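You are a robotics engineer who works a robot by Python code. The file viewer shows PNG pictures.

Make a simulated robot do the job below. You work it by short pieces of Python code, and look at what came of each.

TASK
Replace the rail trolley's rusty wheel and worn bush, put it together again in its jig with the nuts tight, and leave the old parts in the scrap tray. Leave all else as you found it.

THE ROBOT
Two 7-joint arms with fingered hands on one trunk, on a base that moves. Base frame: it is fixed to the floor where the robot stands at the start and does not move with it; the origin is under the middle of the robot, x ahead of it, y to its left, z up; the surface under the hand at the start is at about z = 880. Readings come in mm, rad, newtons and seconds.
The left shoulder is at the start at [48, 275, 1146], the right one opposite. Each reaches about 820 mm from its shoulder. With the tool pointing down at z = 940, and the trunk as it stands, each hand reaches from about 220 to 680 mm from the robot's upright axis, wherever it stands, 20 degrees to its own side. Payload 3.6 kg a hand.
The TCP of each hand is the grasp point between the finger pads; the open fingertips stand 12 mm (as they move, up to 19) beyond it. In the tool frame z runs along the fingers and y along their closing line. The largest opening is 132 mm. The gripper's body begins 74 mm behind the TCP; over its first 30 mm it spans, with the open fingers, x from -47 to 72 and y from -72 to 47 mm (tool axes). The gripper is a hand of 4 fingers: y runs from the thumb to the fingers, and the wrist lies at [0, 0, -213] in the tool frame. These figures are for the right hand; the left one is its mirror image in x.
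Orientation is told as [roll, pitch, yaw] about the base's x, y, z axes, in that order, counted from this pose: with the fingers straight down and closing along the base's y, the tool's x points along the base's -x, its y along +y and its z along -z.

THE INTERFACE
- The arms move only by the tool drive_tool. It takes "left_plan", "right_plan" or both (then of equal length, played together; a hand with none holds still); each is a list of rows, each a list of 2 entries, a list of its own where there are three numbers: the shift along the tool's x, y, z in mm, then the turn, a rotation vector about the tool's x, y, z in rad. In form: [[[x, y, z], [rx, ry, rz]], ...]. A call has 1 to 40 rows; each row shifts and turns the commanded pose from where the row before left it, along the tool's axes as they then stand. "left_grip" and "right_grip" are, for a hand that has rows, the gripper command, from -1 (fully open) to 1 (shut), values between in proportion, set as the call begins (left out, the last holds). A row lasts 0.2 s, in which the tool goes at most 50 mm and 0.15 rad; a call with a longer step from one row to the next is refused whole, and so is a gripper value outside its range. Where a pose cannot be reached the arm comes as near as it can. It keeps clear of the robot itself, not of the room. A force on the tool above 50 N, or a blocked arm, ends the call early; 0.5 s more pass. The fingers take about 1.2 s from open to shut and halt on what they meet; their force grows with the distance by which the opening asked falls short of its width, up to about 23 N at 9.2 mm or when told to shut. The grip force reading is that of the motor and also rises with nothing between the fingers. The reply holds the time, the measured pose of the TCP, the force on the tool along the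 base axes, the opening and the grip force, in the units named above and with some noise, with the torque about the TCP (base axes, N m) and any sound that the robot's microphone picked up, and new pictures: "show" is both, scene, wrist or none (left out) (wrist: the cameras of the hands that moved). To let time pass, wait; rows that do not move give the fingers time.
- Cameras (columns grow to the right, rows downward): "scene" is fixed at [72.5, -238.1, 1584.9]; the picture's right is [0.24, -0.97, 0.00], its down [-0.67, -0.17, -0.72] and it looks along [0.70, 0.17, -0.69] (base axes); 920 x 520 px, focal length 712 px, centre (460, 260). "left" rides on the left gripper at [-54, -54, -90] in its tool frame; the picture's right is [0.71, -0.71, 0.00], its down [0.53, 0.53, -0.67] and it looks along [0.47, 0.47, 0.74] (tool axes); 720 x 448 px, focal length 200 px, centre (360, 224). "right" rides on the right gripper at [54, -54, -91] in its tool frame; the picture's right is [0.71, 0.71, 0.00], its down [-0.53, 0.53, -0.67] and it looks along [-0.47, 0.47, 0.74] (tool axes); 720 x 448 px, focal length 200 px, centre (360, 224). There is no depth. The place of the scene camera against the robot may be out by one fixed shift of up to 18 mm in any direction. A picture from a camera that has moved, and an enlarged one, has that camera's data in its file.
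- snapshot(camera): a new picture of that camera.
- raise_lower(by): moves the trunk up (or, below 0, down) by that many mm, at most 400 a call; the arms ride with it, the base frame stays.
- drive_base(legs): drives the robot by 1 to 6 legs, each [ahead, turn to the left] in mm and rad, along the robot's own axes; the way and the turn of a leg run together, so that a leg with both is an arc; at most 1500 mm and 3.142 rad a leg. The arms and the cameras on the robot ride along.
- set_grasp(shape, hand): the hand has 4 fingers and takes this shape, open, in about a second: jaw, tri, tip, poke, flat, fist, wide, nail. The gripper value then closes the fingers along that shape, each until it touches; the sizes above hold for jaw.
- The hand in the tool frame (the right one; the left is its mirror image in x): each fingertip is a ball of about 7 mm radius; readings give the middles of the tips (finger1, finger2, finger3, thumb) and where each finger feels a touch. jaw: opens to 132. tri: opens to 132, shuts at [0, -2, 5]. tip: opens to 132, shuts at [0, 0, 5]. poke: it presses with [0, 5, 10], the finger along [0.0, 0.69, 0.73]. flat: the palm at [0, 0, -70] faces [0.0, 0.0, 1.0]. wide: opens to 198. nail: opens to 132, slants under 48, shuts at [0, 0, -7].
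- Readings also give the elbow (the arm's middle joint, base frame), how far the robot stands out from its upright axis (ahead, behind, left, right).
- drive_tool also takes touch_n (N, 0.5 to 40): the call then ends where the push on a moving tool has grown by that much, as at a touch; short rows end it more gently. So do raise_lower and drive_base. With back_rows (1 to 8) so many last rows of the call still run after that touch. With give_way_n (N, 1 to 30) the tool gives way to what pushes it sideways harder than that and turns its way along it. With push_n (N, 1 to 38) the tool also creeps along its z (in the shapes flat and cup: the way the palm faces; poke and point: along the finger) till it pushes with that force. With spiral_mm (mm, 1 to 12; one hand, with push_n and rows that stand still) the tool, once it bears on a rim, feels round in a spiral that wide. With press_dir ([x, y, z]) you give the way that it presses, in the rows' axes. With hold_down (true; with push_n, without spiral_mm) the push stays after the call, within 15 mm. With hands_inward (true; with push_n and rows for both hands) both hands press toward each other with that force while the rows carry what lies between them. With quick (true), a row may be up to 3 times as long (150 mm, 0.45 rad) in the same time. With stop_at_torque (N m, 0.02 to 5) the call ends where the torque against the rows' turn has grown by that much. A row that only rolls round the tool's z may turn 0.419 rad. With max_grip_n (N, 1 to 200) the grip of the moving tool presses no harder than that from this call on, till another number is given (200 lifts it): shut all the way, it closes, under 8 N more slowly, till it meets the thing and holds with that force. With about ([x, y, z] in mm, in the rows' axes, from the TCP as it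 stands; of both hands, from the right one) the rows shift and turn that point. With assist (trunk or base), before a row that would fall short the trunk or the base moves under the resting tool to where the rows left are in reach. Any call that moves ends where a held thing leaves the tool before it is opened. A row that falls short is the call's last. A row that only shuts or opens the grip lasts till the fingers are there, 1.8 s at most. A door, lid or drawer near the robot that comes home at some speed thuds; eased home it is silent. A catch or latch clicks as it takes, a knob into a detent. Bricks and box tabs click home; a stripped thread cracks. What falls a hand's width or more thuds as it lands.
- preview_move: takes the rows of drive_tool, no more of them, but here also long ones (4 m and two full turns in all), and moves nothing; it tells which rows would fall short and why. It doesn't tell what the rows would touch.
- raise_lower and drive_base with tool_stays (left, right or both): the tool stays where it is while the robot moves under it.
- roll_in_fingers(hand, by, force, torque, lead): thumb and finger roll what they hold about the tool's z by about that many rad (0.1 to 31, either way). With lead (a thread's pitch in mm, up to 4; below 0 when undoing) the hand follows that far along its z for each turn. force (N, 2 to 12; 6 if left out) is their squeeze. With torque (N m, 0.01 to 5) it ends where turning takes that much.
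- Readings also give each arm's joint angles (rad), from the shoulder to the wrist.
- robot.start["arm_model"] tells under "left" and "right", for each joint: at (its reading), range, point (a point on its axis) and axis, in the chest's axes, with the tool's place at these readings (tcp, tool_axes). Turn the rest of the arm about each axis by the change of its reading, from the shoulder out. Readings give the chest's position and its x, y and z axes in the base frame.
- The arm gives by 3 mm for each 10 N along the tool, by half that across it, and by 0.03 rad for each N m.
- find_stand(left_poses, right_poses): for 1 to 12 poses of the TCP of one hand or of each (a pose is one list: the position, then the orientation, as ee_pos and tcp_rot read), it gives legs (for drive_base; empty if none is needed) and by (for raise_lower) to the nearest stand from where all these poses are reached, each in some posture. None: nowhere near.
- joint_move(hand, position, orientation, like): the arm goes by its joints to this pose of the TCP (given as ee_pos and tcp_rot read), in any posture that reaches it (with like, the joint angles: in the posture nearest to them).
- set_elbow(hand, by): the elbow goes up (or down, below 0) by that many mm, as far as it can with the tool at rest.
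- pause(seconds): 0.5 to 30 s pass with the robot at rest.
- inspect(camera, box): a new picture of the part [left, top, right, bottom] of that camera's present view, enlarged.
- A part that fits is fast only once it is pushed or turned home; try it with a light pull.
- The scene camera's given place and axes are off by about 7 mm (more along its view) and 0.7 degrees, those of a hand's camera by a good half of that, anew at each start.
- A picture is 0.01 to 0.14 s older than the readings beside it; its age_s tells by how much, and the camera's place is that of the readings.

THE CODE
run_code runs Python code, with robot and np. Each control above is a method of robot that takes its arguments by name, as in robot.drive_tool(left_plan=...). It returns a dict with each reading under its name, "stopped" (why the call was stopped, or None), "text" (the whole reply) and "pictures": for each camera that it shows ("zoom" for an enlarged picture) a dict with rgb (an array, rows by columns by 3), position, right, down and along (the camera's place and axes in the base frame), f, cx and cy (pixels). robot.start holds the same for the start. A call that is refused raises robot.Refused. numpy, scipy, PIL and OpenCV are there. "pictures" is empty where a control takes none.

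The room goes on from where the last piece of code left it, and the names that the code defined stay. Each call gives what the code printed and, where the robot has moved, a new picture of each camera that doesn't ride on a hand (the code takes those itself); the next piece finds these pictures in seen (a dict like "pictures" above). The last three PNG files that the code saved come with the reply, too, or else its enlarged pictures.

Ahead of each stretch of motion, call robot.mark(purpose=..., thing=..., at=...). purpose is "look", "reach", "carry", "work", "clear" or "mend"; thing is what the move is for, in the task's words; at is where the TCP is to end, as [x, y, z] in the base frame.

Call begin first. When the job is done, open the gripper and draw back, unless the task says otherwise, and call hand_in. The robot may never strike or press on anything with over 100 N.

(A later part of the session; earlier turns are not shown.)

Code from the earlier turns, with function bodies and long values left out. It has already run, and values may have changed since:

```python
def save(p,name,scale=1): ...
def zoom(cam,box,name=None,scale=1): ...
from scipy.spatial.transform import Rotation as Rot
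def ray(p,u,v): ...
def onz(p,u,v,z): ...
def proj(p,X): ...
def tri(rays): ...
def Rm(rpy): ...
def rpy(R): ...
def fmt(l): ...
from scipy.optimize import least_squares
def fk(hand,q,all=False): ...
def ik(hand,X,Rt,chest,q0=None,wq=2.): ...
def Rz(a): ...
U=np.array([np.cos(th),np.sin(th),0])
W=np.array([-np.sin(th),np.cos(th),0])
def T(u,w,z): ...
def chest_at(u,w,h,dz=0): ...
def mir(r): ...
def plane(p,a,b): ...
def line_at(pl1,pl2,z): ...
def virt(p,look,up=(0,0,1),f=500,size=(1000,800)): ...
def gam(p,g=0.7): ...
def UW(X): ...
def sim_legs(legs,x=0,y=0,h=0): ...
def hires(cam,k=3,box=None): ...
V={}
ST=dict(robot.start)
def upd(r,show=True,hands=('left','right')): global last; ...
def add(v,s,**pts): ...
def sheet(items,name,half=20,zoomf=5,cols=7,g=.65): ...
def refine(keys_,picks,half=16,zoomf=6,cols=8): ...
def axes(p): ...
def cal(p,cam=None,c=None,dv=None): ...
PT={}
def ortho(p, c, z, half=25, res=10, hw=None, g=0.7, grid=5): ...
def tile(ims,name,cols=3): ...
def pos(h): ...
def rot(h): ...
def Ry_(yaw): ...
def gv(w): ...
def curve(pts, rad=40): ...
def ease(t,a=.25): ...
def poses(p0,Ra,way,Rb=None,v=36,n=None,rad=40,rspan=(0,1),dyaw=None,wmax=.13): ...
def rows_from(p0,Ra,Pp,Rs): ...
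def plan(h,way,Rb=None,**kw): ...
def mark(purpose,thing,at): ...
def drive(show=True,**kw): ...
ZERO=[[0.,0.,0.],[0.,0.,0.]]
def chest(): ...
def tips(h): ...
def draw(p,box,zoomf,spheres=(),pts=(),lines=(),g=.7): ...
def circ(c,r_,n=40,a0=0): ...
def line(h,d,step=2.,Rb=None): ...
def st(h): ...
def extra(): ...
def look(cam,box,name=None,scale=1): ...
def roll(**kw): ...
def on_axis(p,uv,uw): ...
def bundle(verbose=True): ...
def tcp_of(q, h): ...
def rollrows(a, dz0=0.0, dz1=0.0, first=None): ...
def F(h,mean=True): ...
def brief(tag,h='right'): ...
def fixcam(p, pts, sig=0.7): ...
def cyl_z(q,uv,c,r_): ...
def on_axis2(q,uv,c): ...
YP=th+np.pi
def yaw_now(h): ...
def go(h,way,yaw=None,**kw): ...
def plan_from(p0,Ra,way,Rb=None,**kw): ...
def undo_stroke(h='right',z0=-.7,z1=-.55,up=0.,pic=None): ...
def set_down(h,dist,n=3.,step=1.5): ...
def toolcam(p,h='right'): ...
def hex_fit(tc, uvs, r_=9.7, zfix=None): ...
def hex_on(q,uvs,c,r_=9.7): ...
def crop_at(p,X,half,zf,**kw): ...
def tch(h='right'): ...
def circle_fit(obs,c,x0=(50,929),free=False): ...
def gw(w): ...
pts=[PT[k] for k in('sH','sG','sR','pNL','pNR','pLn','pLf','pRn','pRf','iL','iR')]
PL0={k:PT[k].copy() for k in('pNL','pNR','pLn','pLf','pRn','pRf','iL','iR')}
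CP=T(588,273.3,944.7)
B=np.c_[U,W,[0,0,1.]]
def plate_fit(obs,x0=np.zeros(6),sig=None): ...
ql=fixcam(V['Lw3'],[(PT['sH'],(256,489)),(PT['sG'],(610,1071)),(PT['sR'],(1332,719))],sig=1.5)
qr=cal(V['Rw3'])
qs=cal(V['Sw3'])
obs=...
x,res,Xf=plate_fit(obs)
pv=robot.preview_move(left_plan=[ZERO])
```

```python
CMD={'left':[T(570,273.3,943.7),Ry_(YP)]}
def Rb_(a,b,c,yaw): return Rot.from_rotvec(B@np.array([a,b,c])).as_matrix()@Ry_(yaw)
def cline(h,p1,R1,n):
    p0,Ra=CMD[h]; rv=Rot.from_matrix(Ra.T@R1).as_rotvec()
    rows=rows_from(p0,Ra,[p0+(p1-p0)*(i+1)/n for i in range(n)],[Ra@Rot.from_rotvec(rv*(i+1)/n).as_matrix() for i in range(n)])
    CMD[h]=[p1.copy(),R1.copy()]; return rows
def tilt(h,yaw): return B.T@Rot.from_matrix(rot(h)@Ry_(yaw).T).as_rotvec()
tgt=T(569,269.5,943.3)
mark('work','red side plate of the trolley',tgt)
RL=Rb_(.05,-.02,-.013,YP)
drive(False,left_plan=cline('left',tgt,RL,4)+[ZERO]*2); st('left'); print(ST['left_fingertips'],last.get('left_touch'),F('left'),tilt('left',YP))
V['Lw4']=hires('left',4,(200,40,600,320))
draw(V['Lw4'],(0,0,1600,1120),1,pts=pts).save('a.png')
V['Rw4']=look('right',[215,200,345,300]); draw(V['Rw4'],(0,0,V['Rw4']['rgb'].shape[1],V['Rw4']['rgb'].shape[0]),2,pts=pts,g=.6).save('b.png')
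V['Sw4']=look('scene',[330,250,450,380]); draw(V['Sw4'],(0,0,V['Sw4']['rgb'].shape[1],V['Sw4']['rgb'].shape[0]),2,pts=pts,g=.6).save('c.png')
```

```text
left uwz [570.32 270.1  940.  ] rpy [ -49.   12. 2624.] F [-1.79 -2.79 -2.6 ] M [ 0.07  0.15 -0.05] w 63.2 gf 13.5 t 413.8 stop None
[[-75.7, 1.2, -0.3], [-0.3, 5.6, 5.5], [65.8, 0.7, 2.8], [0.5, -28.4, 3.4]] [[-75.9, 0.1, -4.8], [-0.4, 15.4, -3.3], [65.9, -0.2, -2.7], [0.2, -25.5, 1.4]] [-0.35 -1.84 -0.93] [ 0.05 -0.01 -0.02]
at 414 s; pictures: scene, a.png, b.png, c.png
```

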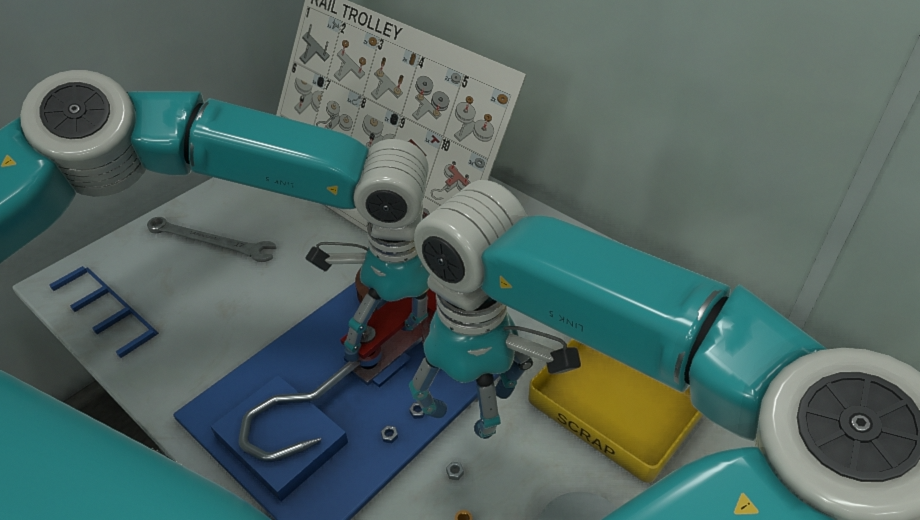

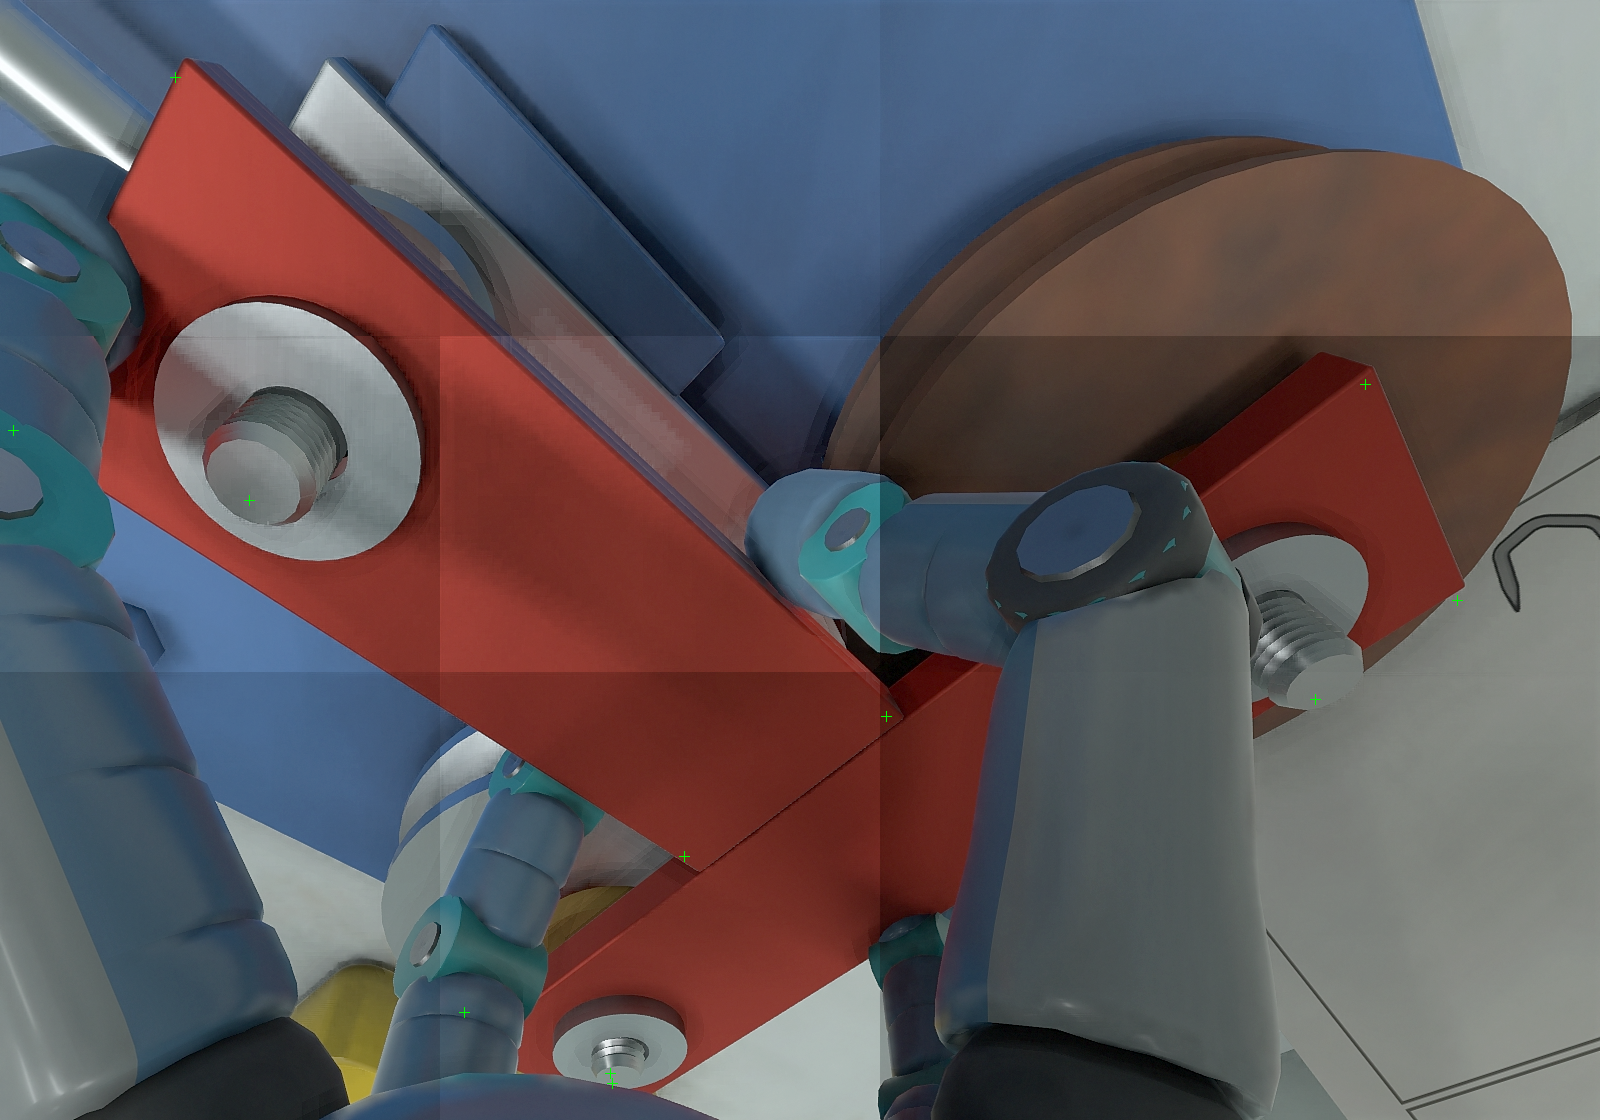

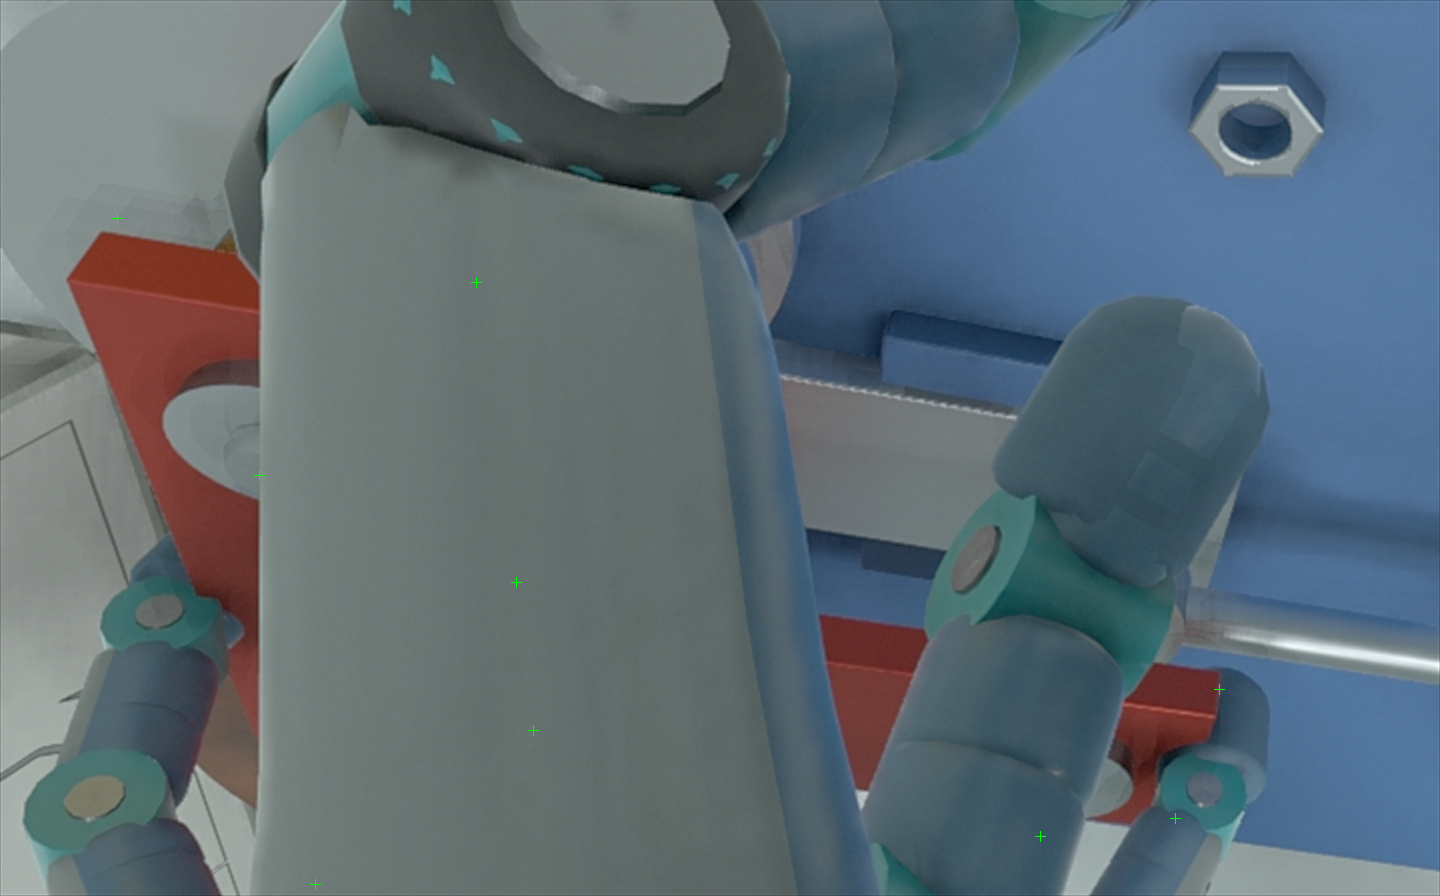

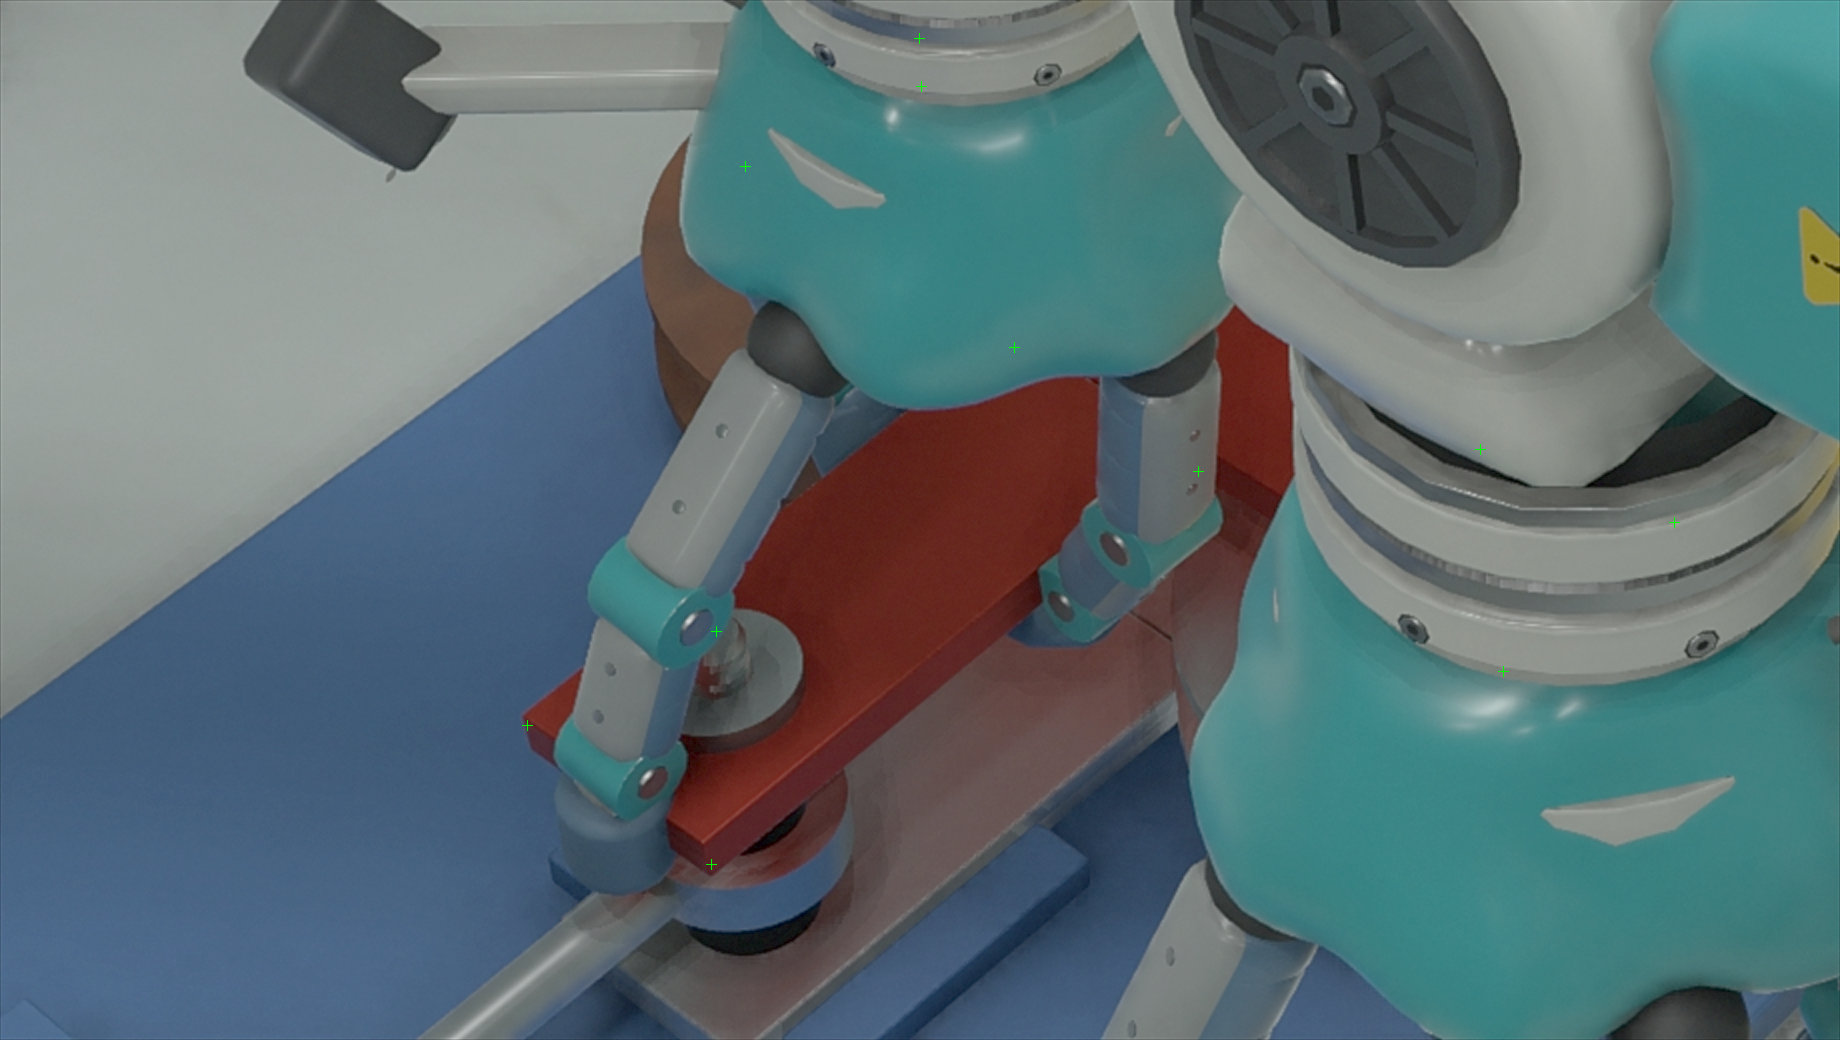

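```python
tgt=T(569,273.3,946)
mark('mend','red side plate of the trolley',tgt)
drive(False,left_plan=cline('left',T(569,271,944.8),Ry_(YP),3),left_grip=gw(52)); st('left'); print(ST['left_fingertips'],last.get('left_touch'))
drive(False,left_plan=cline('left',T(569,273.3,947.5),Ry_(YP),2)+[ZERO]*3,left_grip=gw(165)); st('left'); print(ST['left_fingertips'],last.get('left_touch'),tilt('left',YP))
V['Lw5']=hires('left',4,(200,40,600,320))
draw(V['Lw5'],(0,0,1600,1120),1,pts=pts).save('a.png')
V['Sw5']=look('scene',[330,250,450,380]); draw(V['Sw5'],(0,0,V['Sw5']['rgb'].shape[1],V['Sw5']['rgb'].shape[0]),2,pts=pts,g=.6).save('c.png')
```

```text
left uwz [568.97 269.03 941.6 ] rpy [  -8.   -4. 2635.] F [-0.82 -6.25 -6.6 ] M [ 0.14  0.16 -0.35] w 63.0 gf 14.4 t 414.9 stop None
[[-75.7, 1.2, -0.3], [-0.3, 5.6, 5.5], [65.8, 0.7, 2.8], [0.5, -28.4, 3.4]] [[-75.7, -0.2, -5.9], [0.1, 14.3, -4.0], [66.5, 0.0, -2.5], [-0.1, -24.4, 0.1]]
left uwz [570.49 274.4  947.3 ] rpy [   1.    3. 2643.] F [-0.56  0.61  0.4 ] M [ 0.01 -0.02  0.01] w 152.1 gf 0.1 t 416.4 stop None
[[-104.6, 0.3, -17.1], [-0.4, 88.3, -4.8], [102.4, 0.1, -15.7], [-0.3, -86.7, -2.8]] None [-0. -0. -0.]
at 417 s; pictures: scene, a.png, c.png
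```

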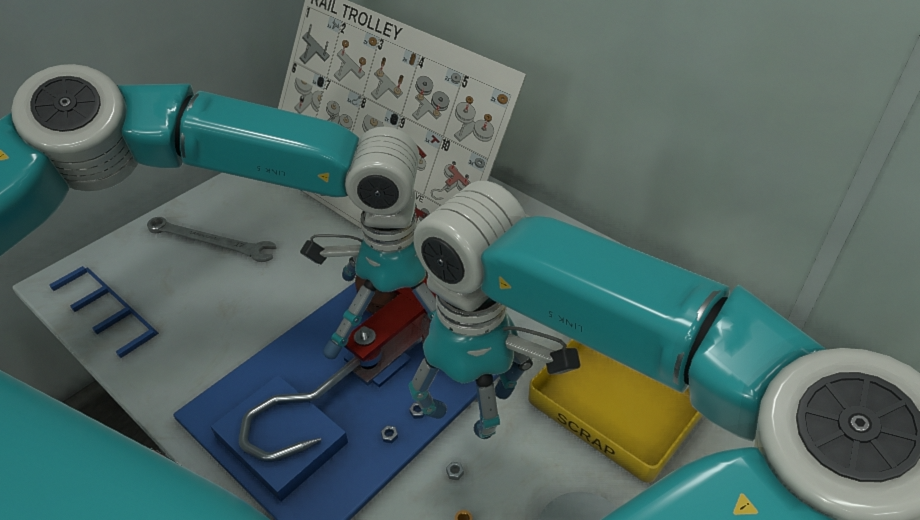

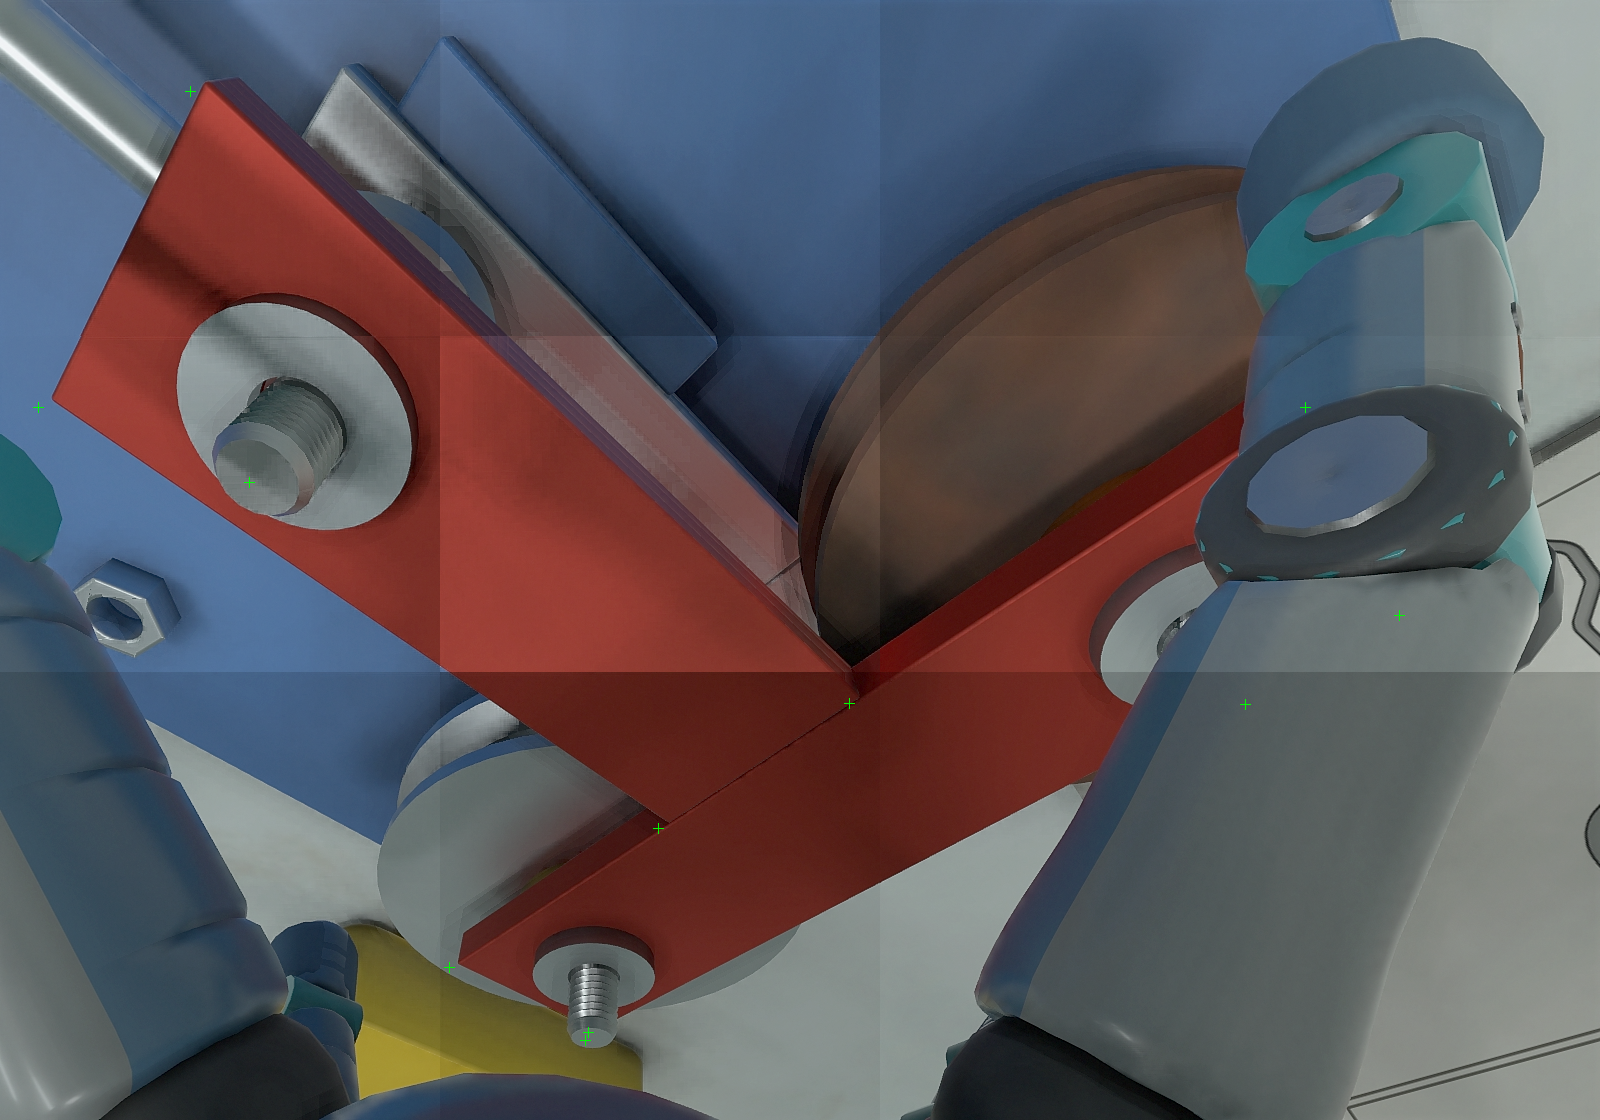

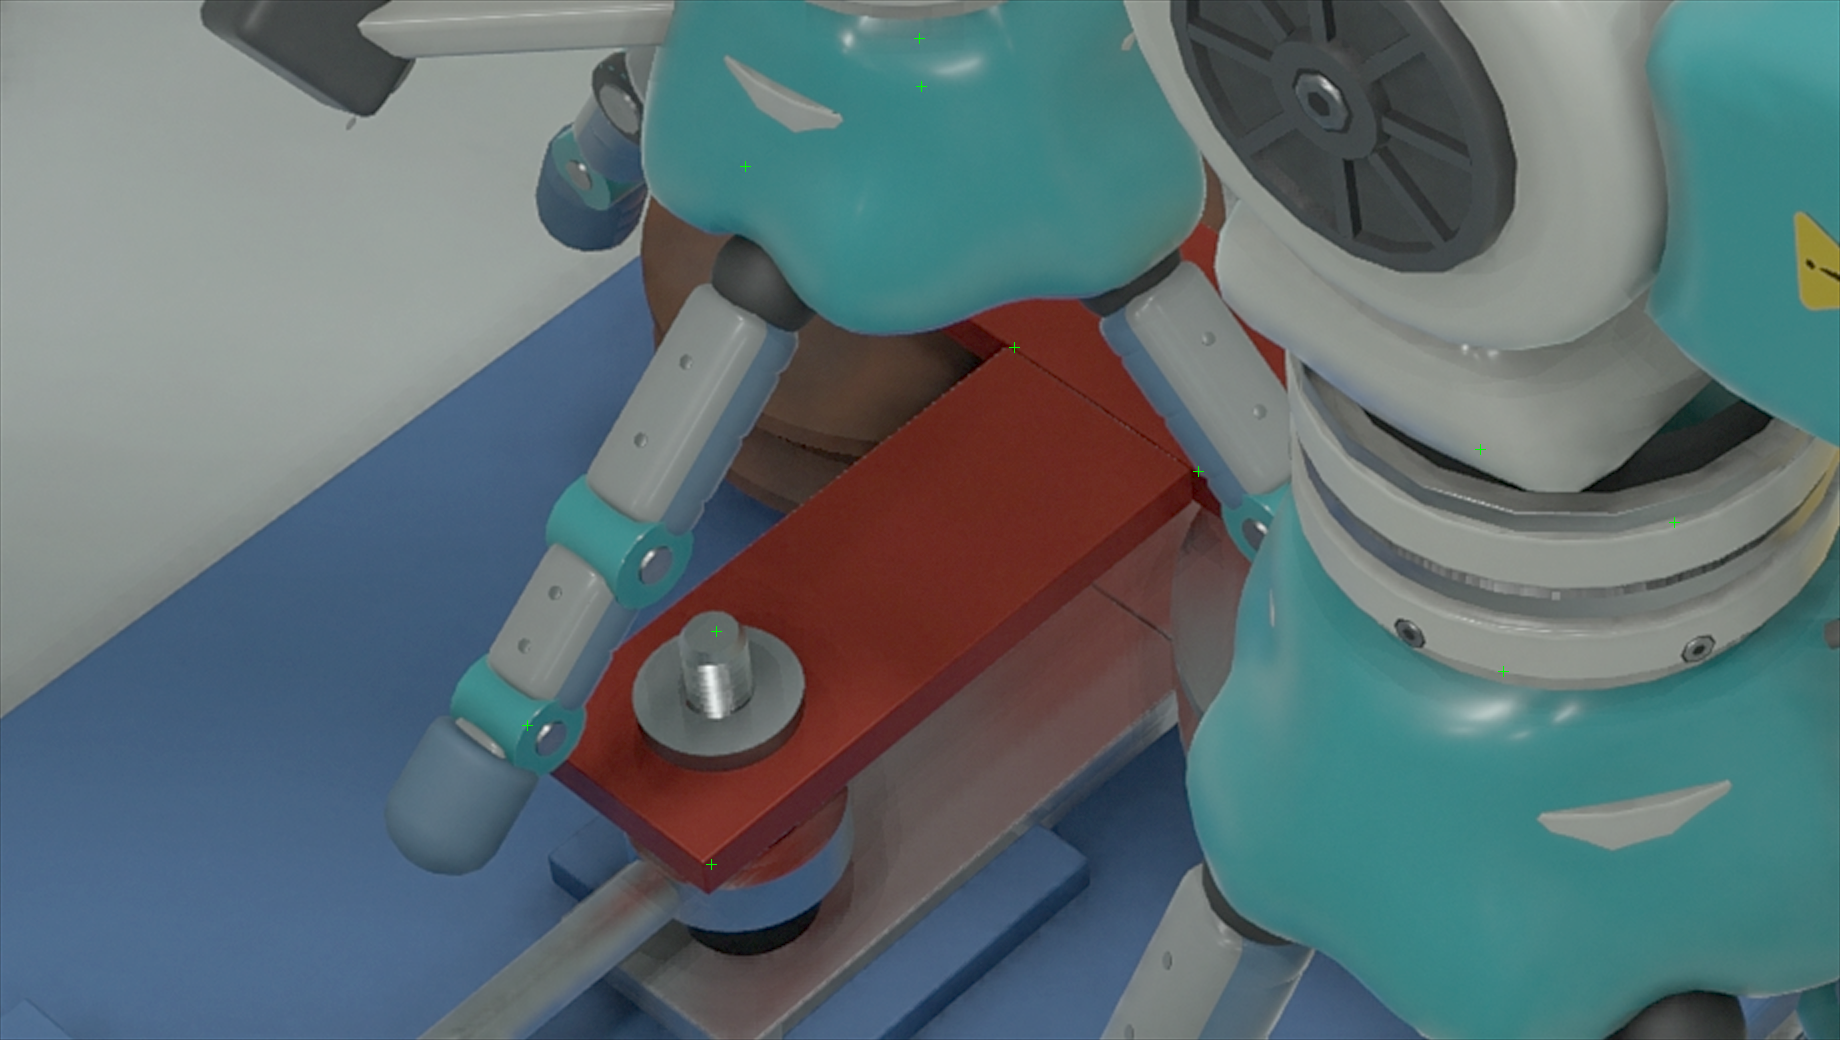

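```python
ql=fixcam(V['Lw5'],[(PT['sH'],(258,477)),(PT['sG'],(592,1035)),(PT['pNL'],(206,83)),(PT['pNR'],(53,398)),(PT['iL'],(860,697)),(PT['iR'],(669,824)),(PT['pRn'],(459,963))],sig=1.5)
pc,Rc=tcp_of(ql,'left'); print('tcp by cam',UW(pc))
def fix6(p,pts,sig=(2,2,2,.01,.01,.01)):
    q=cal(p); p0=q['position'].copy(); A0=axes(q).copy()
    def f(x):
        q['position']=p0+x[:3]; q['right'],q['down'],q['along']=(Rot.from_rotvec(x[3:]).as_matrix()@A0).T
        return np.r_[np.concatenate([(proj(q,X)-np.array(uv))*np.linalg.norm(X-p0)/q['f']/.15 for X,uv in pts]),x/np.array(sig)]
    s=least_squares(f,np.zeros(6),x_scale=[1,1,1,.01,.01,.01]); r=f(s.x); q['raw']=1; q['res']=np.round(r[:-6]*.15,2); return q
q6=fix6(V['Lw5'],[(PT['sH'],(258,477)),(PT['sG'],(592,1035)),(PT['pNL'],(206,83)),(PT['pNR'],(53,398)),(PT['iL'],(860,697)),(PT['iR'],(669,824)),(PT['pRn'],(459,963))])
pc,Rc=tcp_of(q6,'left'); print('tcp by cam 6',UW(pc),B.T@Rot.from_matrix(Rc@Ry_(YP).T).as_rotvec()*1000,q6['res'])
print(UW(tcp_of(cal(V['Lw5']),'left')[0]),V['Lw5']['spread'])
```

```text
tcp by cam [569.1  271.57 946.46]
tcp by cam 6 [569.22 271.57 946.32] [-7.79  5.07 -4.63] [ 0.39 -0.41  0.28  0.06 -0.22 -0.01 -0.04  0.23  0.04  0.29 -0.32 -0.03 -0.12 -0.14]
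[569.68 273.06 945.84] [0.   0.04 0.08]
at 417 s; pictures: none, as the robot has not moved
```

```python
mark('reach','red side plate of the trolley',pos('left'))
drive(False,left_plan=[ZERO]*4,left_grip=1.,max_grip_n=5); st('left'); print(ST['left_fingertips'],last.get('left_touch'),F('left'))
V['Lw6']=hires('left',4,(200,40,600,320))
draw(V['Lw6'],(0,0,1600,1120),1,pts=pts).save('a.png')
V['Sw6']=look('scene',[330,250,450,380]); draw(V['Sw6'],(0,0,V['Sw6']['rgb'].shape[1],V['Sw6']['rgb'].shape[0]),2,pts=pts,g=.6).save('c.png')
```

```text
left uwz [568.91 274.8  948.3 ] rpy [   1.    3. 2643.] F [-0.66 -0.47  0.  ] M [0.01 0.   0.  ] w 87.1 gf 0.1 t 422.8 stop None
[[-91.1, 0.2, -5.2], [0.1, 22.4, 5.3], [72.0, -0.1, 5.3], [-0.2, -39.3, 5.6]] [None, [0.1, 19.2, 4.7], None, None] [ 0.22 -0.21 -0.03]
at 423 s; pictures: scene, a.png, c.png
```

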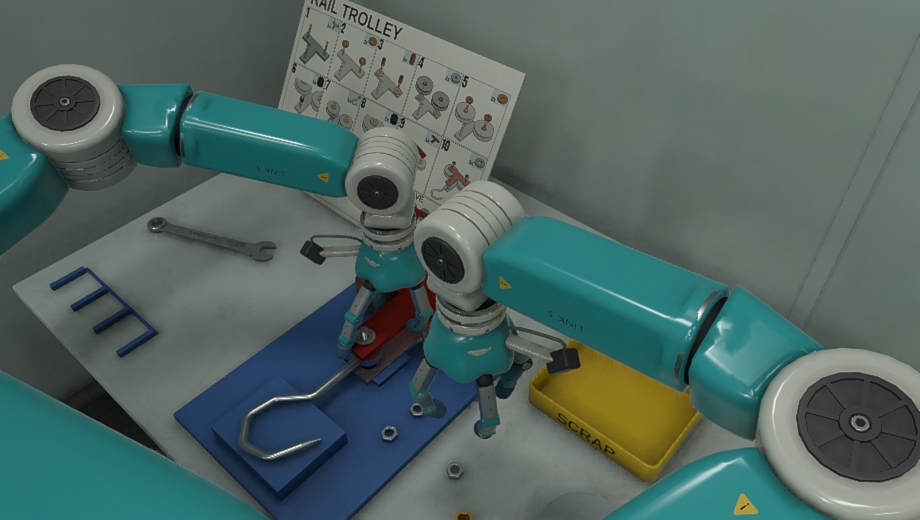

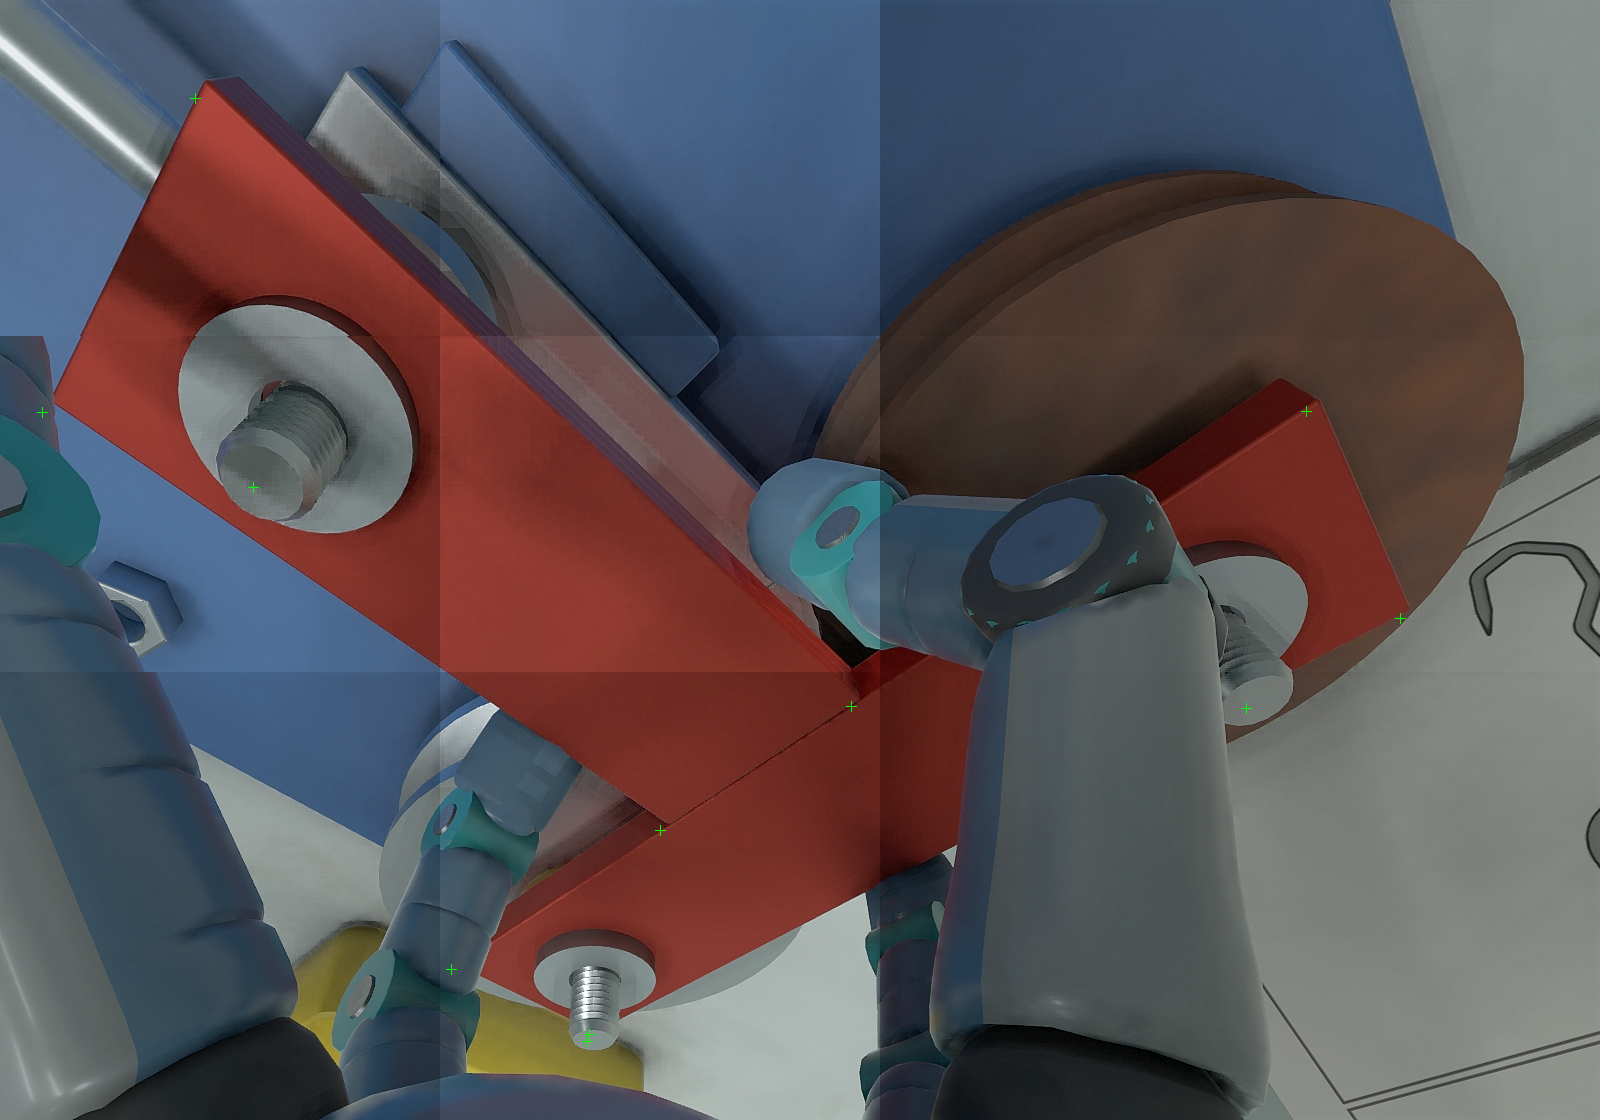

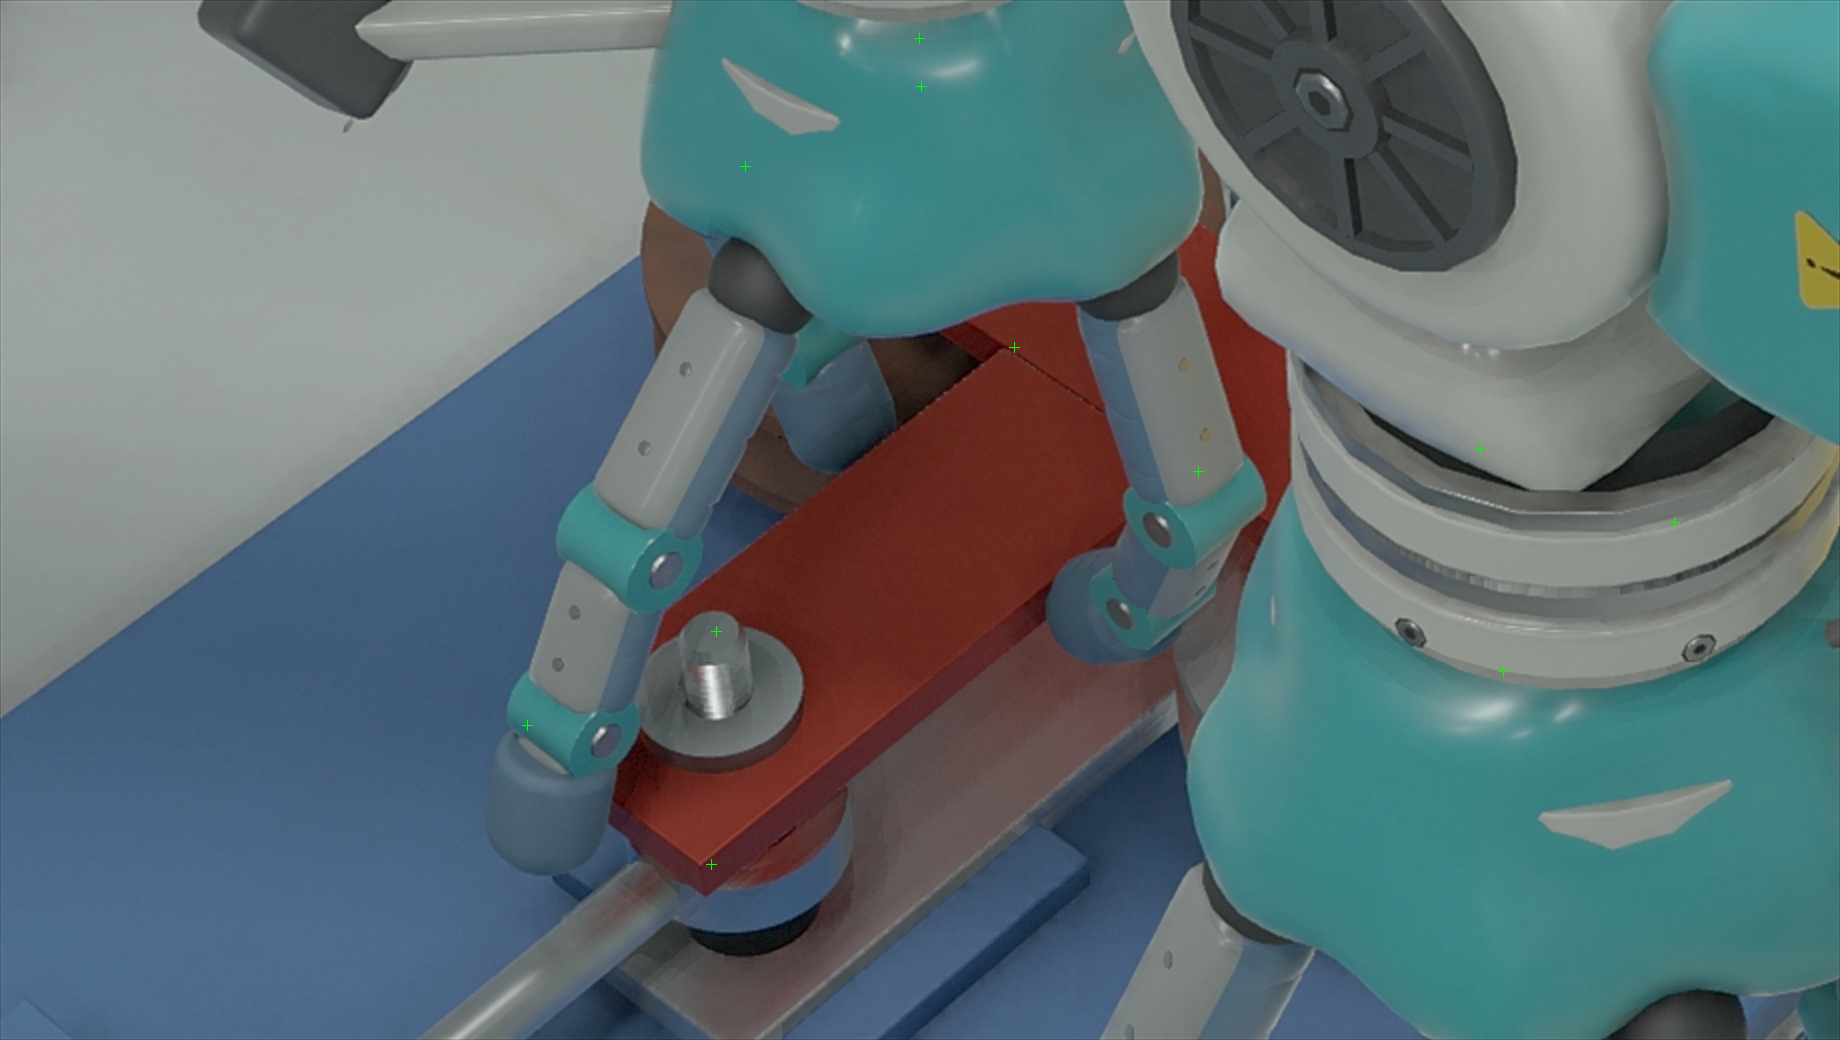

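```python
for i in range(2):
    upd(robot.pause(seconds=.7),False); st('left'); print(ST['left_fingertips'],last.get('left_touch'),F('left'))
V['Sw7']=look('scene',[330,250,450,380]); draw(V['Sw7'],(0,0,V['Sw7']['rgb'].shape[1],V['Sw7']['rgb'].shape[0]),2,pts=pts,g=.6).save('c.png')
```

```text
left uwz [568.85 275.11 948.5 ] rpy [   1.    2. 2643.] F [-1.29 -0.13 -0.6 ] M [-0.04  0.01  0.03] w 69.6 gf 4.7 t 424.1 stop None
[[-81.6, -0.5, 0.2], [0.1, 22.3, 4.7], [70.4, 0.1, 5.7], [1.1, -24.6, 4.7]] [[-75.6, 0.2, 0.0], [0.0, 19.0, 4.5], [66.4, 0.9, 1.3], [0.2, -20.5, 4.9]] [-0.78  0.82  0.35]
left uwz [568.77 275.06 948.6 ] rpy [   1.    3. 2643.] F [-0.27  0.08  1.1 ] M [ 0.   -0.02 -0.01] w 69.7 gf 5.6 t 424.8 stop None
[[-81.6, -0.5, 0.2], [0.1, 22.3, 4.7], [70.4, 0.1, 5.7], [1.1, -24.6, 4.7]] [[-76.2, -0.2, 0.7], [0.6, 18.9, 4.6], [66.0, -0.4, 0.8], [0.0, -21.2, 4.8]] [-0.32  1.33  0.86]
at 425 s; pictures: scene, c.png
```

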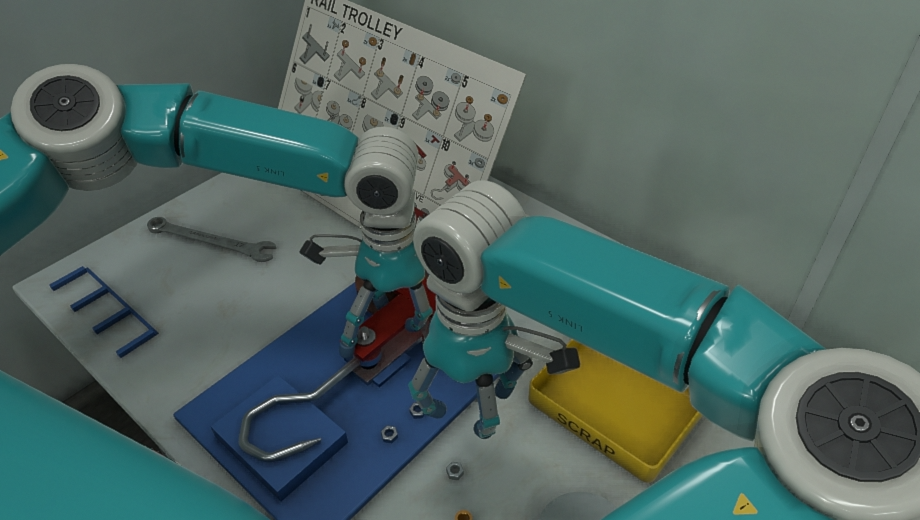

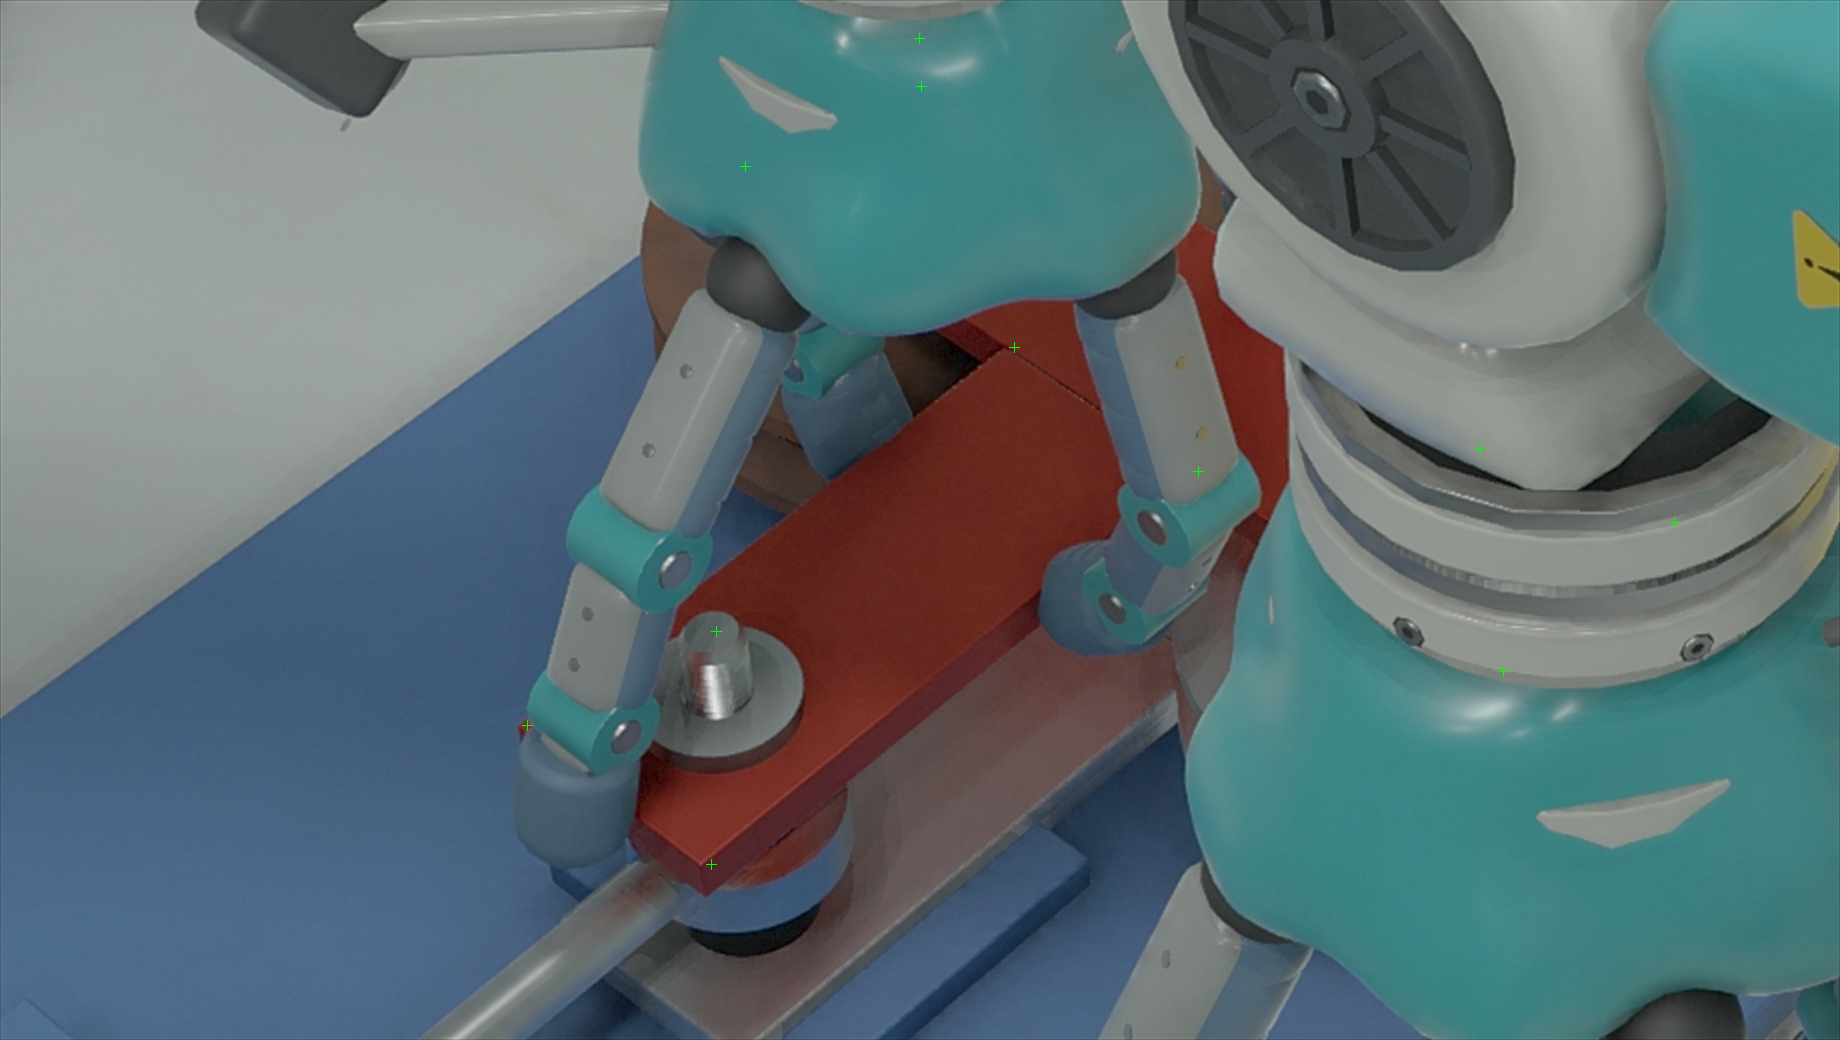

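```python
mark('carry','red side plate of the trolley',T(569,273.3,953.5))
drive(False,left_plan=[ZERO]*3,left_grip=1.,max_grip_n=14); st('left'); print(ST['left_fingertips'],last.get('left_touch'),F('left'))
ok=len(tch('left'))==4 and min(abs(ST['left_fingertips'][1][1]),abs(ST['left_fingertips'][3][1]))>18.5
V['Lw8']=hires('left',4,(200,40,600,320))
if ok:
    drive(False,left_plan=cline('left',T(569,273.3,954.5),Ry_(YP),3)+[ZERO]*2); st('left'); print(ST['left_fingertips'],last.get('left_touch'),F('left'),tilt('left',YP))
V['Lw9']=hires('left',4,(200,40,600,320))
draw(V['Lw9'],(0,0,1600,1120),1,pts=pts).save('a.png')
V['Rw9']=look('right',[215,200,345,300]); draw(V['Rw9'],(0,0,V['Rw9']['rgb'].shape[1],V['Rw9']['rgb'].shape[0]),2,pts=pts,g=.6).save('b.png')
V['Sw9']=look('scene',[330,250,450,380]); draw(V['Sw9'],(0,0,V['Sw9']['rgb'].shape[1],V['Sw9']['rgb'].shape[0]),2,pts=pts,g=.6).save('c.png')
```

```text
left uwz [568.94 275.15 948.5 ] rpy [   0.   -1. 2643.] F [-0.62 -0.11  0.8 ] M [-0.01  0.12  0.02] w 69.9 gf 14.4 t 425.7 stop None
[[-80.0, 0.1, 1.4], [-0.3, 20.8, 4.6], [69.4, -0.2, 6.2], [-0.4, -24.2, 5.1]] [[-75.8, 0.6, 1.2], [-0.2, 19.4, 5.5], [65.5, 0.0, 3.2], [0.6, -20.4, 5.5]] [-0.26  0.56  0.29]
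left uwz [566.17 271.04 963.5 ] rpy [   4.  -12. 2638.] F [-8.73  1.41  3.7 ] M [-0.01  0.3  -0.04] w 39.6 gf 13.6 t 426.9 stop stopped in row 4 (left hand): the held thing left the tool; the commanded pose is now the measured one
[[-60.0, -0.4, 7.7], [0.1, 2.2, 0.5], [33.3, 0.1, 5.5], [-0.2, -9.8, 3.0]] [[-55.2, -1.3, 7.7], None, None, None] [-8.73  1.41  3.7 ] [-0.    0.01 -0.01]
at 431 s; pictures: scene, a.png, b.png, c.png
```

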